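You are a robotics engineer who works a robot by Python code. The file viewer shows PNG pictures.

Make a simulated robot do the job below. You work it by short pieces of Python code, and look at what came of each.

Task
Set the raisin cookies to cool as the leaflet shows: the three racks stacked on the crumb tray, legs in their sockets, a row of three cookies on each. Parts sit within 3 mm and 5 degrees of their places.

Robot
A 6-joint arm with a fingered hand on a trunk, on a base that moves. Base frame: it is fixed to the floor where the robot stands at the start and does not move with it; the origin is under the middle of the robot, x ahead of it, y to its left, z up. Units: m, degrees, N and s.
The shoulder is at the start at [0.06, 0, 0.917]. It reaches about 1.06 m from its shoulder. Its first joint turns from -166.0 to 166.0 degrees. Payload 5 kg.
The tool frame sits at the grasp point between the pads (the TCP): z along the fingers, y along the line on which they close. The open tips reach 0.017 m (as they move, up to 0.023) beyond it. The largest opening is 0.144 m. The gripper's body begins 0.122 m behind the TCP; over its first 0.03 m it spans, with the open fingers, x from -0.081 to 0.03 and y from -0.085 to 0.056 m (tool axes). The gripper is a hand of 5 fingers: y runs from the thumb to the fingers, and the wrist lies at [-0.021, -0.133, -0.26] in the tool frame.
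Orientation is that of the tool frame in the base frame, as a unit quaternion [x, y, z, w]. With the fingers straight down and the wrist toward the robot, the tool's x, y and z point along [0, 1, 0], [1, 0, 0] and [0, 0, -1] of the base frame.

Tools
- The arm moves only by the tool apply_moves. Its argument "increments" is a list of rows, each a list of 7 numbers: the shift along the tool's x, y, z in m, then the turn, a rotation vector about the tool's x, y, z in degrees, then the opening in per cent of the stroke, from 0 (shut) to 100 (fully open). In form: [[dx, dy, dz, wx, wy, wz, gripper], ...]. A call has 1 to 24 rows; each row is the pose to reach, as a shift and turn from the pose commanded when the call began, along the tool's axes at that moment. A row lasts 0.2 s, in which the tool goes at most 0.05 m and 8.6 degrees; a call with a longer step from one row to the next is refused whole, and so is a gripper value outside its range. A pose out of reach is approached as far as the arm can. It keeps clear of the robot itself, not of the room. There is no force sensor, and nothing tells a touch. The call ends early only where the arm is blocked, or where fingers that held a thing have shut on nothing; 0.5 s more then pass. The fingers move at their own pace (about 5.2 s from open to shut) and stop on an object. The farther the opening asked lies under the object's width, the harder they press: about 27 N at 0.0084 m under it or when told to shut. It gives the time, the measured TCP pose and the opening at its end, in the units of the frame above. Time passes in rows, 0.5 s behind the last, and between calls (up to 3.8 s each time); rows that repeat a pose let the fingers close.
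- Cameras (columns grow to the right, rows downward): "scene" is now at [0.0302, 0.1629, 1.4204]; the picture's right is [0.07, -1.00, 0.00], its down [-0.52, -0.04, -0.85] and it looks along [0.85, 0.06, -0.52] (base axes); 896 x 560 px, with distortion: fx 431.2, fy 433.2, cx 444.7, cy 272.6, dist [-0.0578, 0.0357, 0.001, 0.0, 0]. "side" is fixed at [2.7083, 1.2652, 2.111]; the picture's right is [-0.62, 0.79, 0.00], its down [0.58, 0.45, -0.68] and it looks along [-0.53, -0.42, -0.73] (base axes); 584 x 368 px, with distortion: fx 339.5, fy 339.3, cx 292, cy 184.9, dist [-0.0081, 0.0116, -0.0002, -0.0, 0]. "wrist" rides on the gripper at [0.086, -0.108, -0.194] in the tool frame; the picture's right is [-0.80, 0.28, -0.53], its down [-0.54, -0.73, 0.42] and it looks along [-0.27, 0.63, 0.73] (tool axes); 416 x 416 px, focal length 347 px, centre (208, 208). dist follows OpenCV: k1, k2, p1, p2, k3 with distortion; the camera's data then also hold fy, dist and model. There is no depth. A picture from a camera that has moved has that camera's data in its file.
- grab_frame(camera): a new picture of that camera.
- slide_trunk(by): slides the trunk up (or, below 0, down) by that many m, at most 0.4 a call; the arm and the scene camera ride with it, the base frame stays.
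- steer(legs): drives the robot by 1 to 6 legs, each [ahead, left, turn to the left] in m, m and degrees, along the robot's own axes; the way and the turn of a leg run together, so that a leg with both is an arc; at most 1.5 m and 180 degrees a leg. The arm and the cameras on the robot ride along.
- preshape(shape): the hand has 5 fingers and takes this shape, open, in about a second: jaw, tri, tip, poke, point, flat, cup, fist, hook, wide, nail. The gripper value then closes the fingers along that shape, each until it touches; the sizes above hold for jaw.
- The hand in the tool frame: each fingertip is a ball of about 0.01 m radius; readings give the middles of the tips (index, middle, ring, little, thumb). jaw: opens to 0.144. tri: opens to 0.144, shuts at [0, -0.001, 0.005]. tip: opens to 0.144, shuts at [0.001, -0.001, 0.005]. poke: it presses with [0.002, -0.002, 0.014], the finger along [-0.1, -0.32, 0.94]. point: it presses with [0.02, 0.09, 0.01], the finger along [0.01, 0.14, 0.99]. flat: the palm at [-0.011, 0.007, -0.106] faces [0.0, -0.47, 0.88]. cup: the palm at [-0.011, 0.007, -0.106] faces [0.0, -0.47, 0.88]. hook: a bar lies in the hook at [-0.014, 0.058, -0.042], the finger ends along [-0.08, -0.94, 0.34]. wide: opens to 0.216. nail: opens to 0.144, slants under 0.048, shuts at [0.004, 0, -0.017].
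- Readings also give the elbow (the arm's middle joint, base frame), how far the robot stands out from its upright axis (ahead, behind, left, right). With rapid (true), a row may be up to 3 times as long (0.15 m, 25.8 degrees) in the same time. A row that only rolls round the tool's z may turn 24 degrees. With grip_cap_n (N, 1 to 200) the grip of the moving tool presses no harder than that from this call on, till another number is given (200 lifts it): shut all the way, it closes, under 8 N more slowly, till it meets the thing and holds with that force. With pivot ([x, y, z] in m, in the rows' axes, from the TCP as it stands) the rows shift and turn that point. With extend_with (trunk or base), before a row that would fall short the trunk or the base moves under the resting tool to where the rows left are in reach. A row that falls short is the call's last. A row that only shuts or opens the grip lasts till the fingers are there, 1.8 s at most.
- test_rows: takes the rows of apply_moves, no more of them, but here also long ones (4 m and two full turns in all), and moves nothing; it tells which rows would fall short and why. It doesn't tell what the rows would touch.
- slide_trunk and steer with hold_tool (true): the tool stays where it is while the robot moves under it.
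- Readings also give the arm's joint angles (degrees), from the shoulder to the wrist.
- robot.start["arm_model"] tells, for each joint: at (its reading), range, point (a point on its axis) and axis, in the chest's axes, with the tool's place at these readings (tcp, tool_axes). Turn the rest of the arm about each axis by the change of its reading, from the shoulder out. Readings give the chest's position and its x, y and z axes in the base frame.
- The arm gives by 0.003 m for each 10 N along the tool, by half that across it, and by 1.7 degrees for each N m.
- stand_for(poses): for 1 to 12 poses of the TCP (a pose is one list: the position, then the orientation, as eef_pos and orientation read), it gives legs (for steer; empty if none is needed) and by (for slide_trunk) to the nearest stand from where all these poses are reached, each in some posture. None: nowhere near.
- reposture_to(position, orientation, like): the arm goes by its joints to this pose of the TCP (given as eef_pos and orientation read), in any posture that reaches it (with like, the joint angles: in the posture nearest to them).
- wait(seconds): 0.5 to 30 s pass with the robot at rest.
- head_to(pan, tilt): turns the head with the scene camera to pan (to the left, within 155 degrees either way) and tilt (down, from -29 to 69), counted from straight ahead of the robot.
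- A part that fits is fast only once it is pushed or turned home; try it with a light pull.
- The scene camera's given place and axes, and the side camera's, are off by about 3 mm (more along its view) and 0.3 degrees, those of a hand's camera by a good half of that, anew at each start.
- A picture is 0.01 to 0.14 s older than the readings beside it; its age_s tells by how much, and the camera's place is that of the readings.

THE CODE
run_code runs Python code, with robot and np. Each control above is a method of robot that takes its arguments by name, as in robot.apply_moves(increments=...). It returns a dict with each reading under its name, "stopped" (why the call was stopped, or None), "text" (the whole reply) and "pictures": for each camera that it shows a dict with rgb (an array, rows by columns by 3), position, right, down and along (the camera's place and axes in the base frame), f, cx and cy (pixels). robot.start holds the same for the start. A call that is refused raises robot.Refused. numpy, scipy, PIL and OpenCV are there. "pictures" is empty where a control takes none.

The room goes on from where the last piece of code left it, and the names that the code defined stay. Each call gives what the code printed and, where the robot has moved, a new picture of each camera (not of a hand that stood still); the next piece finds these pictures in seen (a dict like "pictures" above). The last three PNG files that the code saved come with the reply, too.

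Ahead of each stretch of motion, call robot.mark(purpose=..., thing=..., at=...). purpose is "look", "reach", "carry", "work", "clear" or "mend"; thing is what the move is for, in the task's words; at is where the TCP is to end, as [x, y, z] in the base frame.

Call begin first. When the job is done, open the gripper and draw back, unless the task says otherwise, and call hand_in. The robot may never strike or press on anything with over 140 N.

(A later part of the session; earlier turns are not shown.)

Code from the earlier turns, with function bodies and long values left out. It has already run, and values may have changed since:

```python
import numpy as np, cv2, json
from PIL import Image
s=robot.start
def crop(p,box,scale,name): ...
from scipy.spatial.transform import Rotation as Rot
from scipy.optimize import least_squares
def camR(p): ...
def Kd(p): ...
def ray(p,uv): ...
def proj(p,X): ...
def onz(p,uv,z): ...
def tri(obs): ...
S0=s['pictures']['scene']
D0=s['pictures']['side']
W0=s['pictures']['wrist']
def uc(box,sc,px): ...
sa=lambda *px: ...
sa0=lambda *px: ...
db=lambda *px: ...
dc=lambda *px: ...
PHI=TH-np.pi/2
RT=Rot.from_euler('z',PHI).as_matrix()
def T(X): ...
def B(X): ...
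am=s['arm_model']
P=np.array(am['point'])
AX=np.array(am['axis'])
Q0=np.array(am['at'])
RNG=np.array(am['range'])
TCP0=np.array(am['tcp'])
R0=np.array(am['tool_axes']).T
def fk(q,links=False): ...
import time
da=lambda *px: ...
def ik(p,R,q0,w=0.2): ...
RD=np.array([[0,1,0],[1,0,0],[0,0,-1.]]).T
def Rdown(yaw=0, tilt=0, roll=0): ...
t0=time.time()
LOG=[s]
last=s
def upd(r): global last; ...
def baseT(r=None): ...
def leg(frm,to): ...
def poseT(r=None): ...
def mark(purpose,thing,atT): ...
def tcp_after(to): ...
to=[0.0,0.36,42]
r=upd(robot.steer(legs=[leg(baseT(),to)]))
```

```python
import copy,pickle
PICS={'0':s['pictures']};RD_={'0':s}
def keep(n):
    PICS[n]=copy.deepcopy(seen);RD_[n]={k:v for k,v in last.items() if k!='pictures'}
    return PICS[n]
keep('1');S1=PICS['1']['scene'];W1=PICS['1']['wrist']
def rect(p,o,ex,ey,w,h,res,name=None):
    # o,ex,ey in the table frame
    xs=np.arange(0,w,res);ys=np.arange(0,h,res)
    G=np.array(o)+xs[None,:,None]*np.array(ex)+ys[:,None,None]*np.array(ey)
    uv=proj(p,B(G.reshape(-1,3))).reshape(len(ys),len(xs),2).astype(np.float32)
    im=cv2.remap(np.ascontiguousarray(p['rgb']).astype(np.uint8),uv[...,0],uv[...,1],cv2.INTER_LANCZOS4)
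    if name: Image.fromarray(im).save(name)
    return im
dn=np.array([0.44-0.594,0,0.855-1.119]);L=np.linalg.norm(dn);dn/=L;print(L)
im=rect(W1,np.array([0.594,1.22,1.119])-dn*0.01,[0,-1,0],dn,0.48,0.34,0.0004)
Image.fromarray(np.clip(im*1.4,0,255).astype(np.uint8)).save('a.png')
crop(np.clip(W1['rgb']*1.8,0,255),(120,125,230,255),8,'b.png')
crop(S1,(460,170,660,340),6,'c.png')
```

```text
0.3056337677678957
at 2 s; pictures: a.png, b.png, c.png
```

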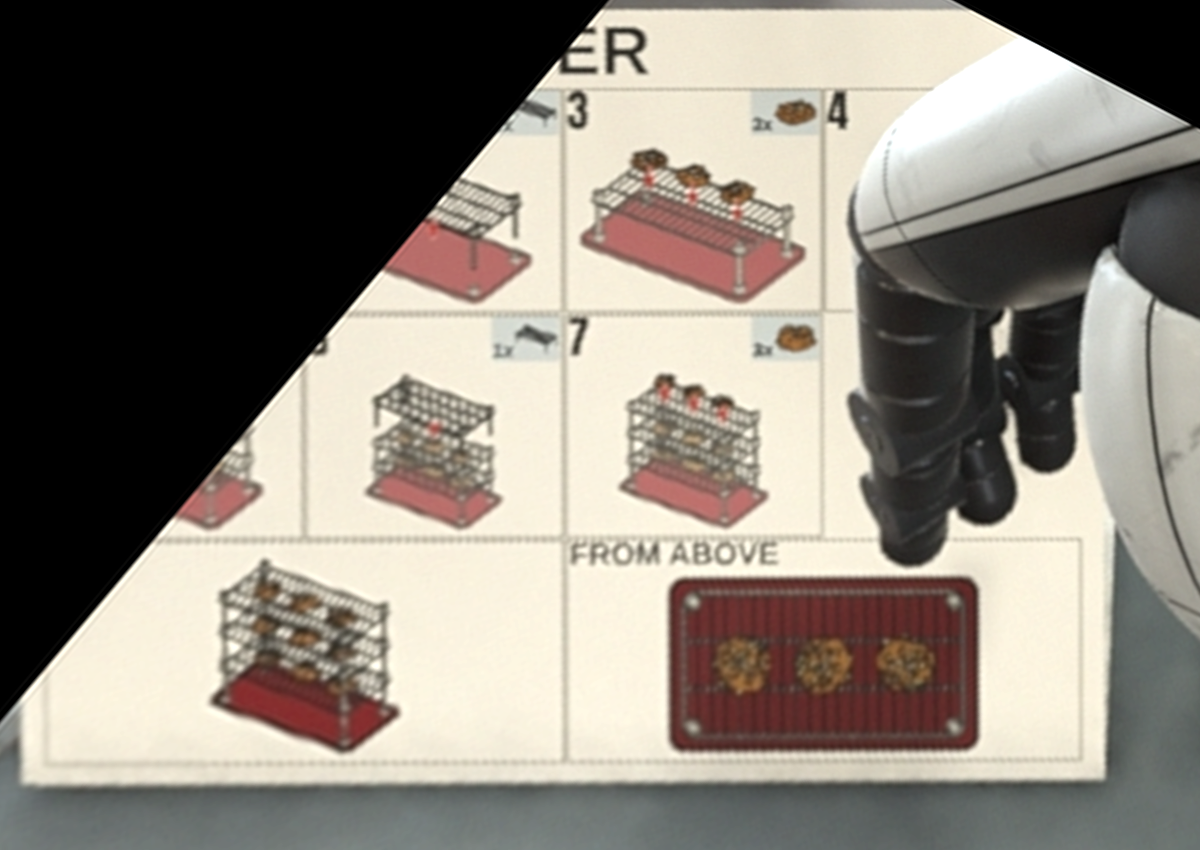

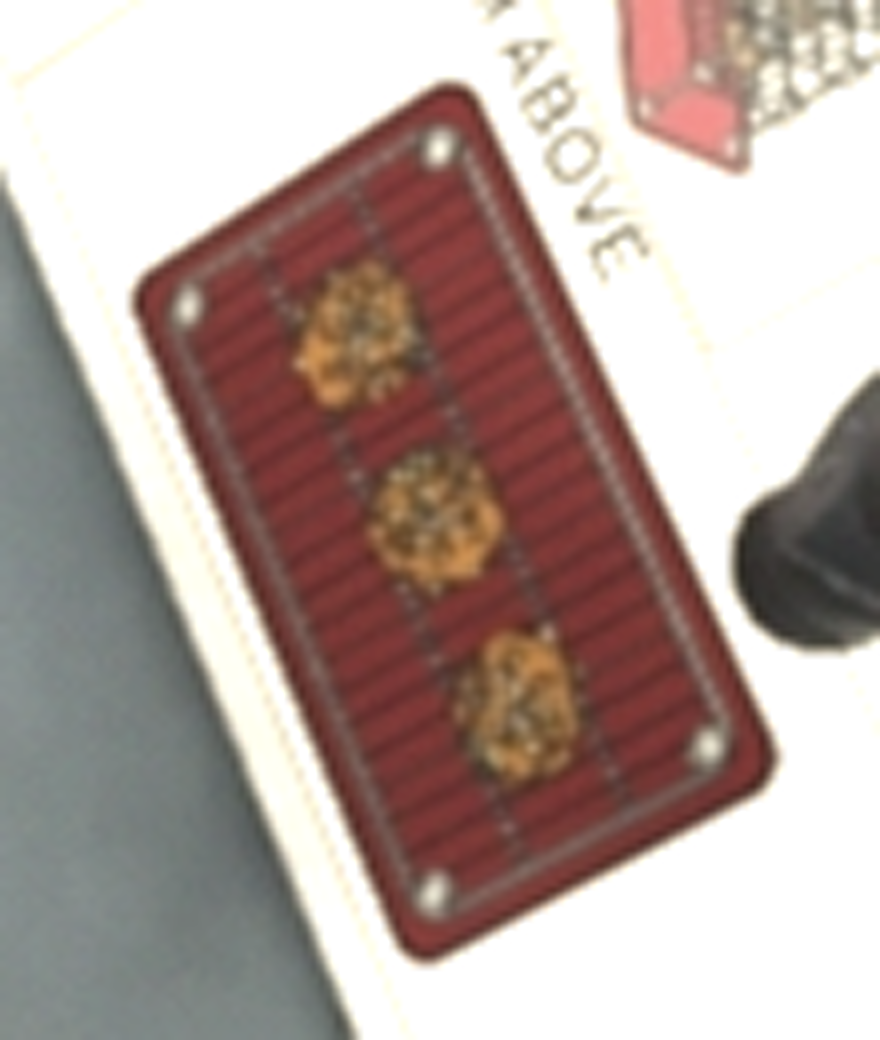

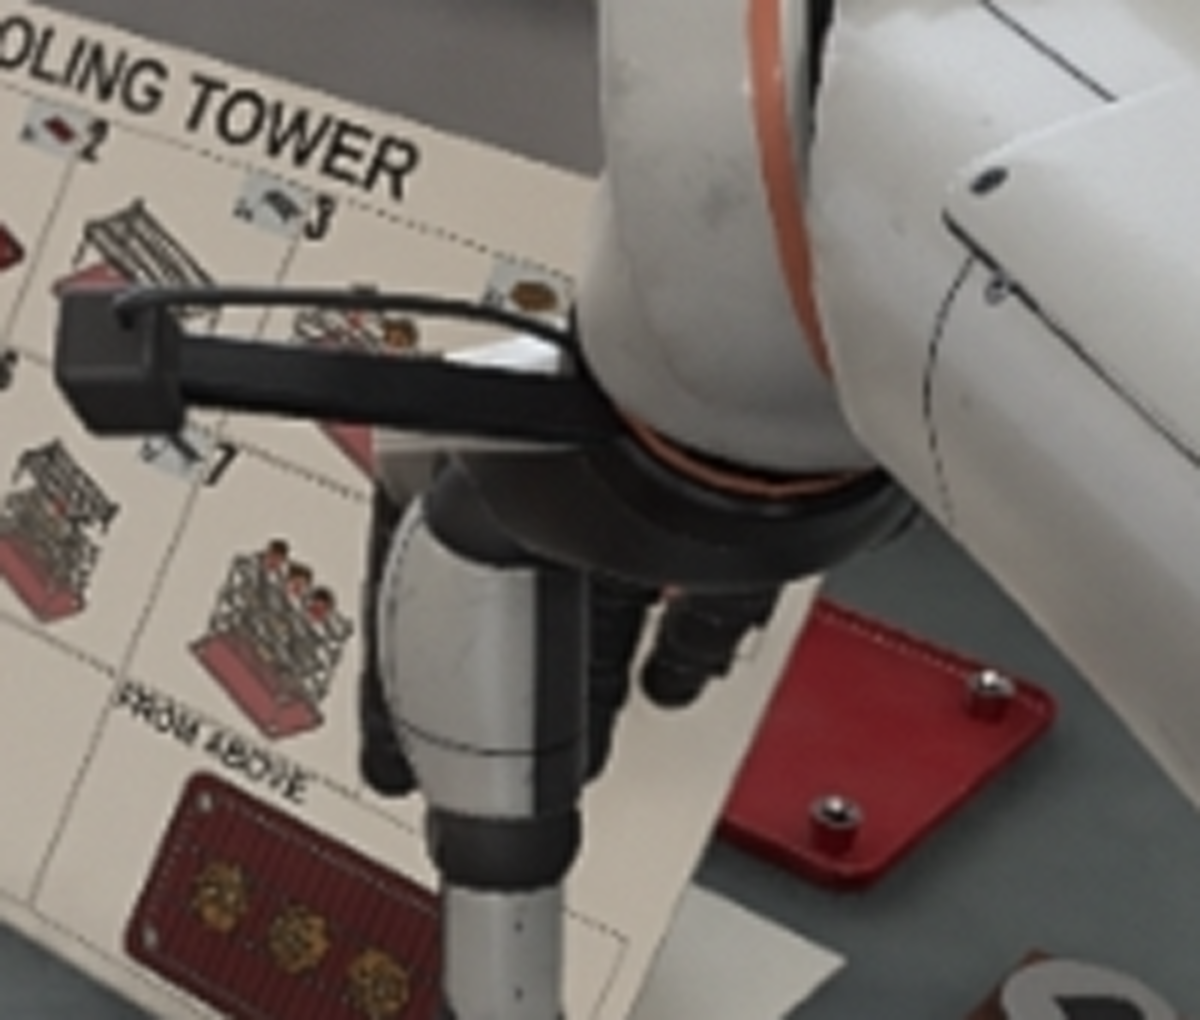

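```python
def blob(im,uv,r=3,ch=1):
    uv=np.array(uv,float)
    big=im.astype(float)[...,ch] if im.ndim==3 else im
    for _ in range(10):
        yy,xx=np.mgrid[0:big.shape[0],0:big.shape[1]]
        d=np.hypot(xx-uv[0],yy-uv[1]);m=np.clip(r+.5-d,0,1)
        v=big[m>0];th=v.min()+.45*(v.max()-v.min())
        wgt=np.clip(big-th,0,None)*m
        uv=np.array([(wgt*xx).sum(),(wgt*yy).sum()])/wgt.sum()
    return uv
sk=[blob(W1['rgb'],uc((120,125),8,p)) for p in [(439,148),(709,747),(434,894),(187,307)]]
print(sk)
k=4
dst=np.array([[-128,-62],[128,-62],[128,62],[-128,62]],np.float32)*k+[160*k,95*k]
H=cv2.getPerspectiveTransform(np.array(sk,np.float32),dst.astype(np.float32))
im=cv2.warpPerspective(np.ascontiguousarray(W1['rgb']),H,(320*k,190*k),flags=cv2.INTER_LANCZOS4)
im2=np.clip(im*2.,0,255).astype(np.uint8)
g=cv2.GaussianBlur(im[...,1].astype(float),(0,0),3)
from scipy import ndimage as ndi
m=ndi.binary_fill_holes(g>36);m=ndi.binary_opening(ndi.binary_fill_holes((g>36)&(np.abs(np.mgrid[0:190*k,0:320*k][0]-95*k)<32*k)),iterations=10)
lab,n=ndi.label(m)
for i in range(1,n+1):
    yy,xx=np.nonzero(lab==i)
    if len(xx)>5000: print(xx.mean()/k-160,yy.mean()/k-95,2*np.sqrt(len(xx)/np.pi)/k)
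for x in (-80,0,80): cv2.circle(im2,((160+x)*k,95*k),27*k,(0,255,0),1)
Image.fromarray(im2).save('a.png')
sc_=lambda *px: uc((460,170),6,px)
print(T(tri([(S1,sc_(835,812)),(W0,(278.5,99.5))])[0]),T(tri([(S1,sc_(990,685)),(W0,(316.5,108.5))])[0]))
crop(W0,(240,30,340,130),9,'b.png')
```

```text
[array([174.4618, 143.0633]), array([208.1809, 217.7886]), array([173.7196, 236.2673]), array([143.0297, 162.87  ])]
-153.71708836123005 0.1860646165823283 31.97143446903341
-95.55482641828958 -1.1048793395427623 75.09234071292393
134.64405541784703 5.21089323654391 29.98177977677484
154.23997249090428 0.35841689590913006 29.94592671551983
80.9387463334073 -0.48169784811062755 56.81882120519178
-0.4842718563838275 0.49738367412655293 62.88120073738293
[0.6791 0.8154 0.8789] [0.7994 0.8145 0.8801]
at 2 s; pictures: a.png, b.png
```

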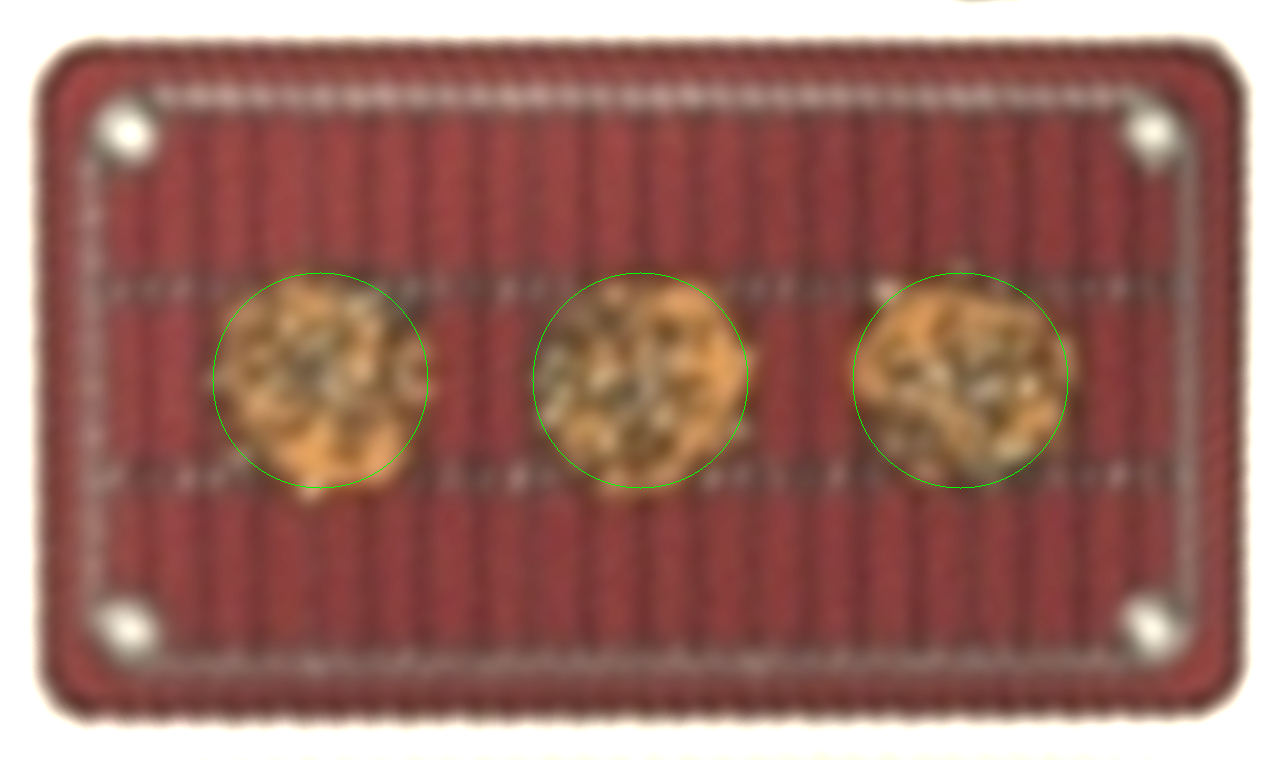

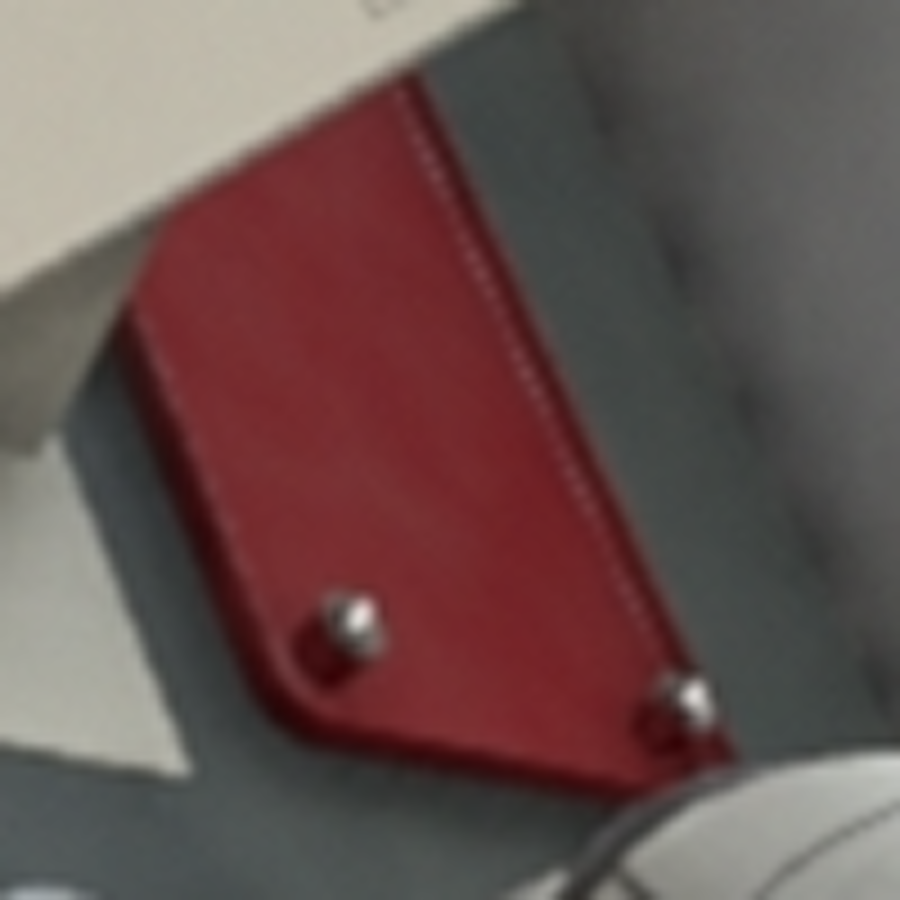

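```python
to=[0.02,0.55,0]
mark('reach','rack',tcp_after(to)+[0,0,0.26])
r=upd(robot.slide_trunk(by=0.26));print(r['stopped'],poseT()[0])
r=upd(robot.steer(legs=[leg(baseT(),to)]));print(r['stopped'])
r=upd(robot.head_to(pan=20,tilt=47))
print(r['text']);print(baseT(),poseT())
```

```text
None [0.3552 0.767  1.2898]
None
t: 9.8
eef_pos: [0.8167, -0.0697, 1.2907]
orientation: [0.948, 0.317, 0.0, 0.0]
grip_width: 0.1439
shape: jaw
fingertips: [[0.0088, 0.0815, 0.005], [-0.0159, 0.0822, 0.0062], [-0.0388, 0.0829, 0.0001], [-0.061, 0.0805, -0.0263], [0.0005, -0.083, 0.003]]
joint angles: [-6.8, -17.3, 0.0, 109.2, -21.3, 60.1, -7.5]
elbow: [0.4336, 0.3224, 1.5252]
trunk travel left (down, up): [-0.586, 0.004]
robot x, y, heading: [0.4466, 0.3184, -53.2]
stands out: [0.643, 0.319, 0.319, 0.319]
chest position: [0.445, 0.3217, 1.1768]
chest axes: [[0.601, -0.7993, -0.0004], [0.7993, 0.601, -0.0005], [0.0006, 0.0, 1.0]]
head pan, tilt: [20.0, 47.0]
[ 0.026   0.5479 -1.4   ] (array([0.5598, 0.5987, 1.2907]), array([[ 0.0213,  0.9998,  0.    ],
       [ 0.9998, -0.0213,  0.    ],
       [ 0.    ,  0.    , -1.    ]]))
at 10 s; pictures: scene, wrist, side
```

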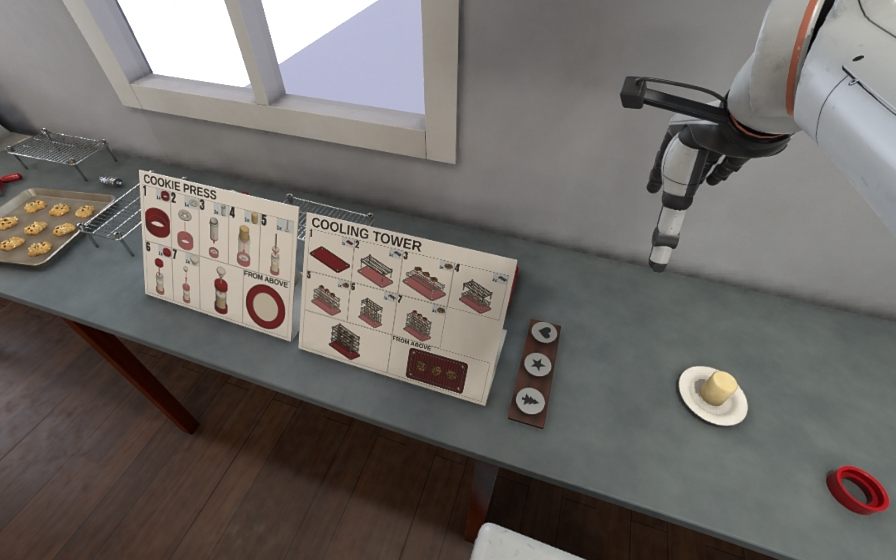

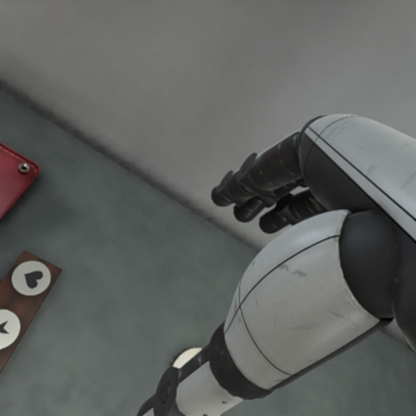

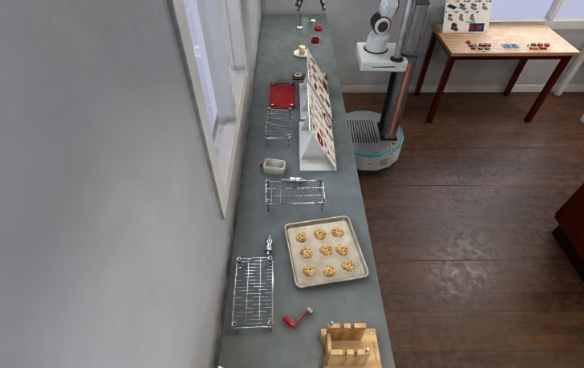

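```python
keep('2');S2,W2,D2=[PICS['2'][k] for k in('scene','wrist','side')]
im=rect(S2,np.array([0.594,1.22,1.119])-dn*0.01,[0,-1,0],dn,0.48,0.34,0.0004,'a.png')
crop(D2,(330,0,440,180),6,'b.png')
crop(S2,(600,0,896,290),4,'c.png')
print({k:(T(v) if k in('position','right','down','along') else v) for k,v in S2.items() if k!='rgb'})
```

```text
{'position': array([0.0426, 0.7312, 1.6568]), 'right': array([ 0.3211, -0.9471,  0.0003]), 'down': array([-0.6932, -0.2352, -0.6813]), 'along': array([ 0.6453,  0.2185, -0.732 ]), 'f': 431.2, 'cx': 444.7, 'cy': 272.6, 'fy': 433.2, 'dist': array([-0.0578,  0.0357,  0.001 ,  0.    ,  0.    ]), 'model': 'radial', 'age_s': 0.038}
at 10 s; pictures: a.png, b.png, c.png
```

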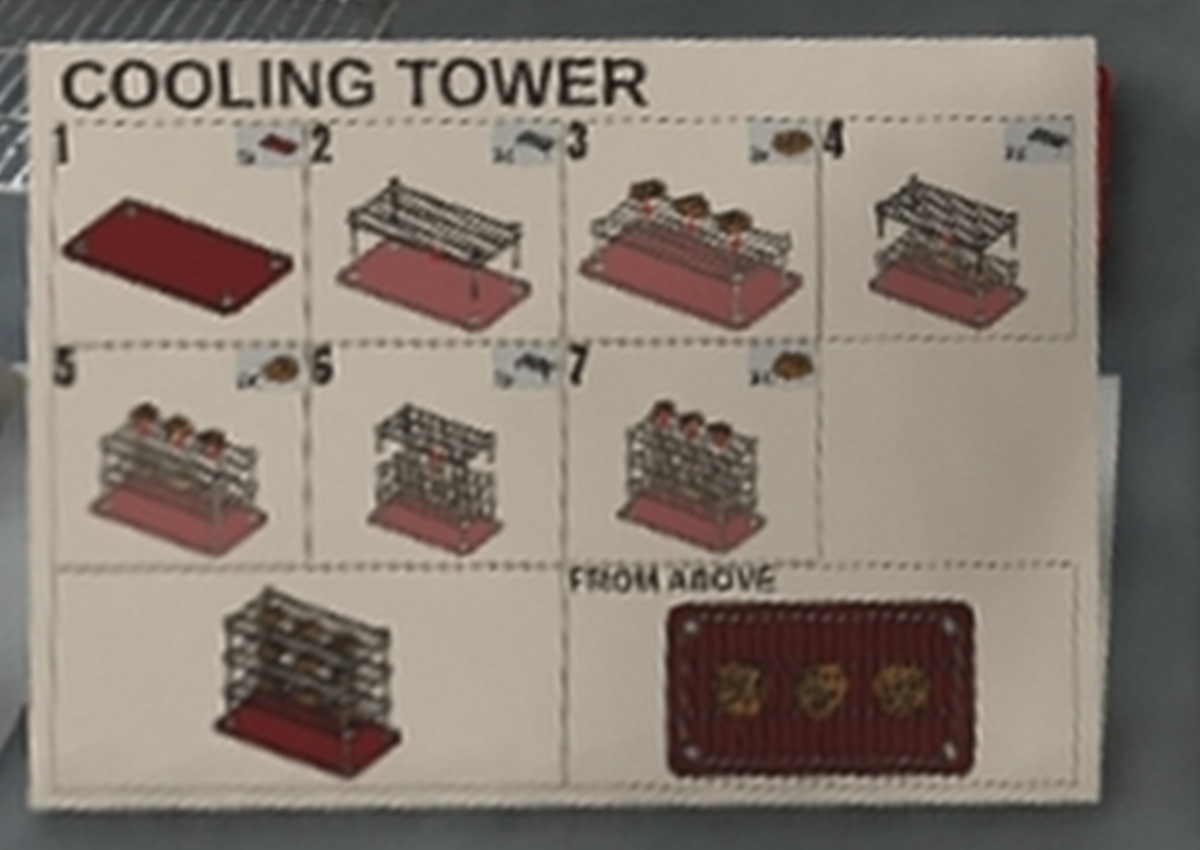

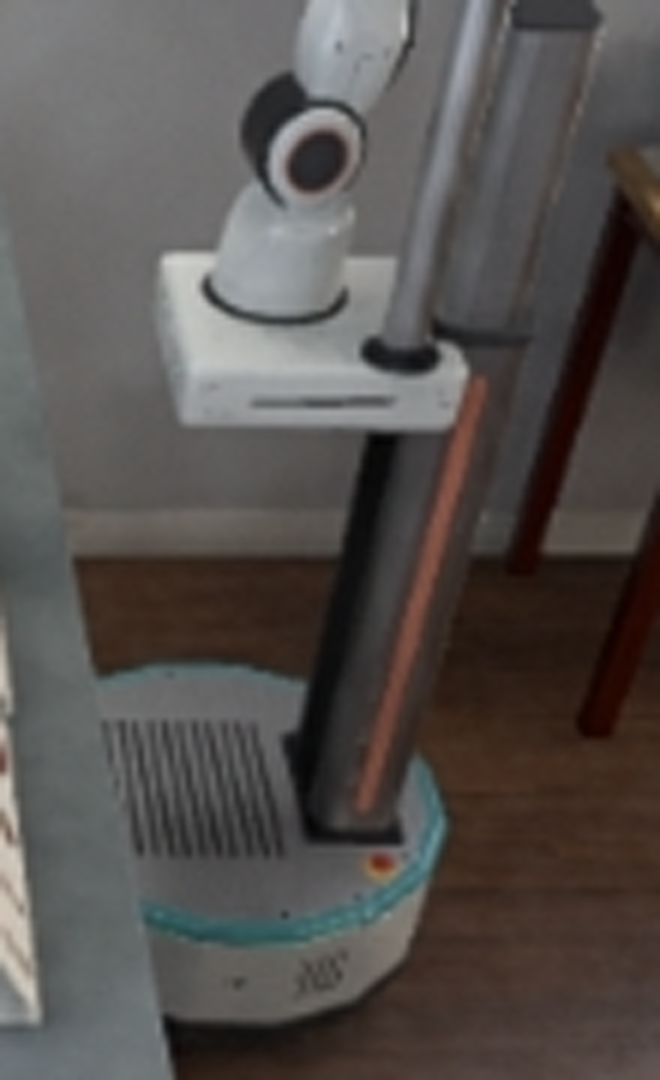

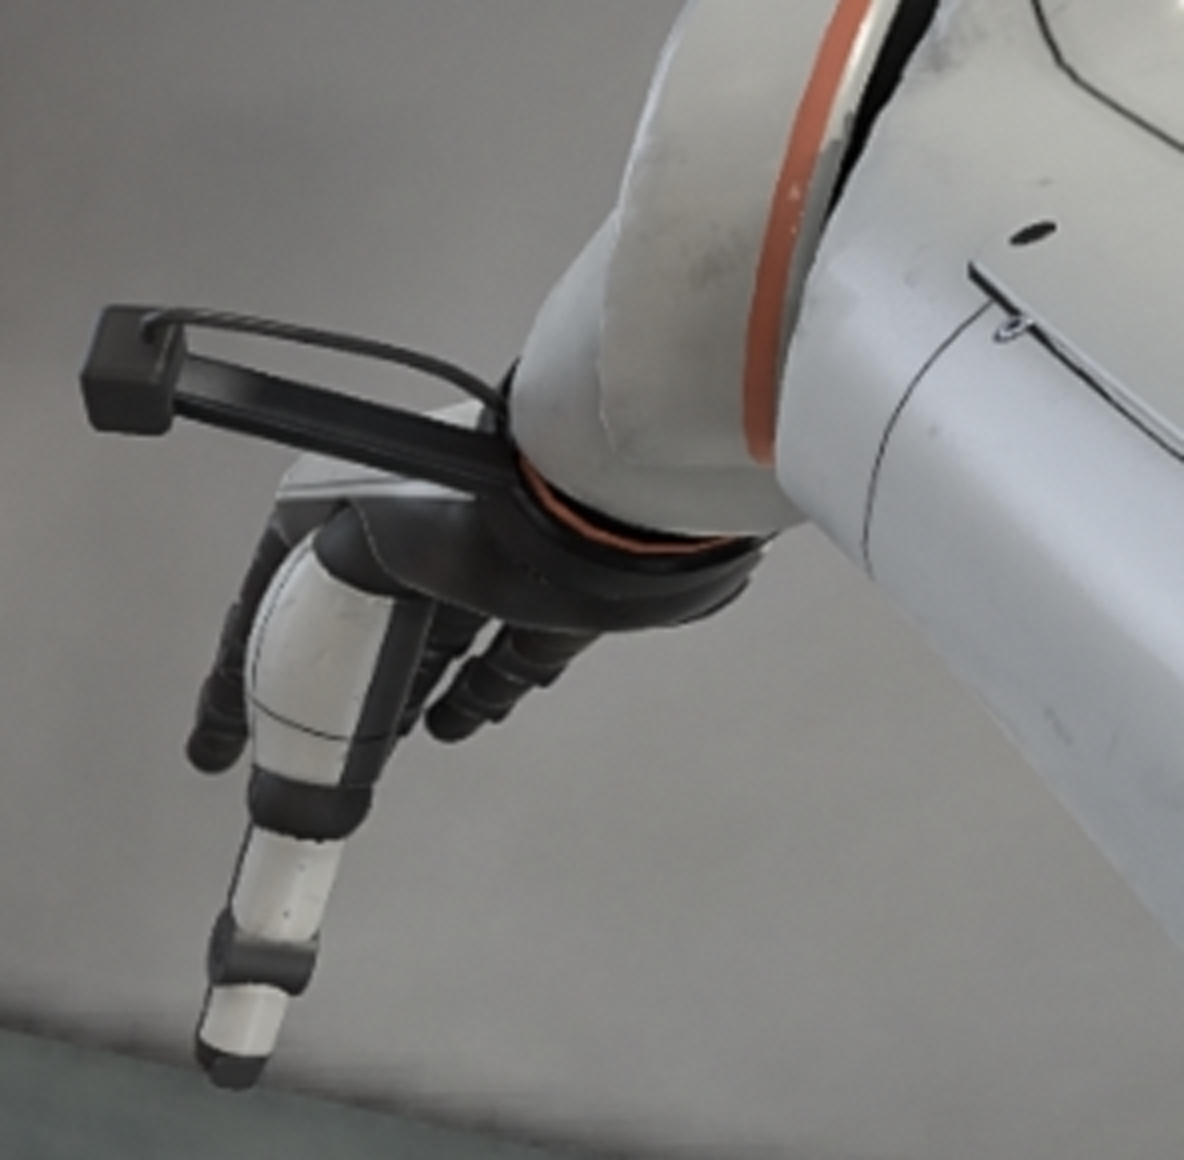

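```python
def gray(p): return p['rgb'].astype(float).mean(2)
def undist(p,uv):
    K,d=Kd(p);return cv2.undistortPointsIter(np.array(uv,float).reshape(-1,1,2),K,d,None,K,(3,50,1e-10))[:,0]
def redist(p,uv):
    K,d=Kd(p);uv=np.atleast_2d(uv)
    n=np.c_[(uv[:,0]-K[0,2])/K[0,0],(uv[:,1]-K[1,2])/K[1,1],np.ones(len(uv))]
    return cv2.projectPoints(n,np.zeros(3),np.zeros(3),K,d)[0][:,0]
def edge(p,a,b,t0=.05,t1=.95,w=2.5,img=None):
    g=gray(p) if img is None else img
    a,b=undist(p,[a,b]);d=(b-a)/np.linalg.norm(b-a);n=np.array([-d[1],d[0]])
    pts=[]
    for t in np.linspace(t0,t1,max(8,int(np.linalg.norm(b-a)*(t1-t0)))):
        c=a+(b-a)*t;ss=np.arange(-w,w+.01,.25)
        uv=redist(p,c+ss[:,None]*n);v=ndi.map_coordinates(g,[uv[:,1],uv[:,0]],order=1)
        gr=np.abs(np.gradient(v));wt=np.clip(gr-.5*gr.max(),0,None)
        pts.append(c+n*(wt*ss).sum()/wt.sum())
    l=cv2.fitLine(np.array(pts,np.float32),cv2.DIST_HUBER,0.3,.001,.001)[:,0].astype(float)
    return np.cross([l[2],l[3],1],[l[2]+l[0],l[3]+l[1],1])
def corner(p,c,a,b,f=(.04,.5),g=(.04,.5)):
    x=np.cross(edge(p,c,a,*f),edge(p,c,b,*g));return redist(p,x[:2]/x[2])[0]
def quad(p,q,fr=.45):
    return [corner(p,q[i],q[(i+1)%4],q[i-1],(.04,fr),(.04,fr)) for i in range(4)]
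OBS={}
def add(pn,names,uvs):
    for n,uv in zip(names,uvs):
        if n: OBS.setdefault(n,{})[pn]=np.array(uv,float)
PN=['pTL','pTR','pBR','pBL'];TN=['tTL','tTR','tBR','tBL']
add(('2','scene'),PN,quad(S2,[(139,170),(299,207),(291,341),(145,293)]))
add(('2','scene'),TN,quad(S2,[(307,212),(517,260),(486,405),(299,347)]))
add(('0','scene'),PN,quad(S0,[sa0(210,92),sa0(515,203),sa0(316,662),sa0(58,470)]))
add(('0','scene'),TN,quad(S0,[sa0(521,207),sa0(1040,396),sa0(755,993),sa0(326,680)],.35))
add(('1','scene'),PN,quad(S1,[(343,131),(440,161),(396,279),(310.5,226)]))
add(('1','scene'),['tTL','tBL'],[corner(S1,(444,164),(560,199),(400.5,285)),corner(S1,(400.5,285),(444,164),(533,367))])
add(('1','wrist'),['tBL','tBR'],[corner(W1,(67,15),(85,0),(179,288),(.1,.9)),corner(W1,(179,288),(67,15),(250,257),g=(.1,.9))])
add(('0','wrist'),['tBR'],[(176.5,101)])
add(('0','side'),['pBL','pTL','tTR'],[dc(676,985),dc(490,700),dc(466,118)])
def pic(k): return PICS[k[0]][k[1]]
for n,o in OBS.items():
    X,e=tri([(pic(k),uv) for k,uv in o.items()]);print(n,T(X),[(k[0]+k[1][:2],list(x)) for k,x in zip(o,e)])
d2=lambda *px: uc((330,0),6,px)
X,e=tri([(S2,(485,522)),(D2,d2(184,368))]);print('platform corner',T(X),e,T(RD_['2']['chest position']))
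```

```text
pTL [0.5944 1.6407 1.1167] [('2sc', [np.float64(2.5), np.float64(1.4)]), ('0sc', [np.float64(0.1), np.float64(-1.2)]), ('1sc', [np.float64(0.3), np.float64(-1.2)]), ('0si', [np.float64(0.8), np.float64(0.9)])]
pTR [0.5997 1.2313 1.1148] [('2sc', [np.float64(0.2), np.float64(-0.6)]), ('0sc', [np.float64(-0.5), np.float64(-0.1)]), ('1sc', [np.float64(0.2), np.float64(0.5)])]
pBR [0.4474 1.2338 0.8494] [('2sc', [np.float64(0.5), np.float64(-1.0)]), ('0sc', [np.float64(-0.7), np.float64(-0.2)]), ('1sc', [np.float64(0.2), np.float64(0.7)])]
pBL [0.4453 1.6465 0.8568] [('2sc', [np.float64(1.7), np.float64(-0.0)]), ('0sc', [np.float64(-0.1), np.float64(-0.7)]), ('1sc', [np.float64(0.5), np.float64(-0.2)]), ('0si', [np.float64(0.8), np.float64(0.4)])]
tTL [0.5853 1.2052 1.1172] [('2sc', [np.float64(-0.2), np.float64(0.6)]), ('0sc', [np.float64(0.6), np.float64(-0.2)]), ('1sc', [np.float64(-0.5), np.float64(-0.1)])]
tTR [0.5887 0.781  1.119 ] [('2sc', [np.float64(0.2), np.float64(-0.6)]), ('0sc', [np.float64(0.3), np.float64(-0.1)]), ('0si', [np.float64(0.2), np.float64(0.2)])]
tBR [0.4376 0.7787 0.8601] [('2sc', [np.float64(1.0), np.float64(-2.1)]), ('0sc', [np.float64(0.9), np.float64(-1.0)]), ('1wr', [np.float64(-2.2), np.float64(0.7)]), ('0wr', [np.float64(-2.9), np.float64(0.2)])]
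tBL [0.4355 1.2053 0.8556] [('2sc', [np.float64(0.1), np.float64(-1.3)]), ('0sc', [np.float64(0.0), np.float64(-0.6)]), ('1sc', [np.float64(-0.0), np.float64(-0.5)]), ('1wr', [np.float64(-2.4), np.float64(3.0)])]
platform corner [0.2095 0.7239 0.9903] [array([ 2.9, -4.7]), array([1. , 0.4])] [0.0224 0.5486 1.1768]
at 10 s; pictures: none, as the robot has not moved
```

```python
def frames(q):
    R=np.eye(3);t=np.zeros(3);out=[]
    for i in range(7):
        if i!=2:
            a=AX[i]/np.linalg.norm(AX[i]);Ri=Rot.from_rotvec(a*np.radians(q[i]-Q0[i])).as_matrix()
            t=R@(P[i]-Ri@P[i])+t;R=R@Ri
        out.append((R,t))
    return out
def seg(a,b,r0,r1,n): return [(np.array(a)*(1-t)+np.array(b)*t,r0+(r1-r0)*t) for t in np.linspace(0,1,n)]
tl=lambda v: TCP0+R0@np.array(v)
a7=R0.T@AX[6];p7=R0.T@(P[6]-TCP0);print(a7,p7,R0.T@(P[5]-TCP0))
ARM=[(1,c,r_) for c,r_ in seg(P[1],P[3],.07,.065,6)]+[(3,c,r_) for c,r_ in seg(P[3],P[4],.07,.06,3)]+[(4,c,r_) for c,r_ in seg(P[4],P[5],.055,.05,8)]+[(5,P[5],.065)]
ARM+=[(6,tl(c),r_) for c,r_ in seg(p7-a7*.04,p7+a7*.06,.042,.040,6)]
ARM+=[(6,tl(c),r_) for c,r_ in seg([.089,-.115,-.202],p7+a7*.02,.018,.014,7)]
def spheres(q,chest,Rc,model=None):
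    F=frames(q);model=model or ARM
    return np.array([chest+Rc@(F[i][0]@c+F[i][1]) for i,c,_ in model]),np.array([m[2] for m in model])
def overlay(p,rd,box,sc,name):
    C,rr=spheres(rd['joint angles'],np.array(rd['chest position']),np.array(rd['chest axes']).T)
    im=cv2.resize(np.ascontiguousarray(p['rgb'][box[1]:box[3],box[0]:box[2]]),None,fx=sc,fy=sc,interpolation=cv2.INTER_CUBIC)
    for c,r_ in zip(C,rr):
        v=c-p['position'];d=np.linalg.norm(v);v/=d
        if v@p['along']<.4 or d<r_*1.5: continue
        e1=np.cross(v,[0,0,1]);e1/=np.linalg.norm(e1);e2=np.cross(v,e1);an=np.linspace(0,6.283,40)
        uv=proj(p,c+r_/np.sqrt(1-(r_/d)**2)*(np.cos(an)[:,None]*e1+np.sin(an)[:,None]*e2))
        cv2.polylines(im,[((uv-box[:2]+.5)*sc).astype(np.int32)],True,(0,255,0),1)
    Image.fromarray(im).save(name)
overlay(S2,RD_['2'],(600,0,896,290),4,'a.png')
overlay(S0,RD_['0'],(450,90,896,500),2.5,'b.png')
overlay(PICS['1']['side'],RD_['1'],(320,0,420,100),9,'c.png')
```

```text
[0.0001 0.6018 0.7986] [-0.0212 -0.0911 -0.2043] [-0.0213 -0.1333 -0.2602]
at 10 s; pictures: a.png, b.png, c.png
```

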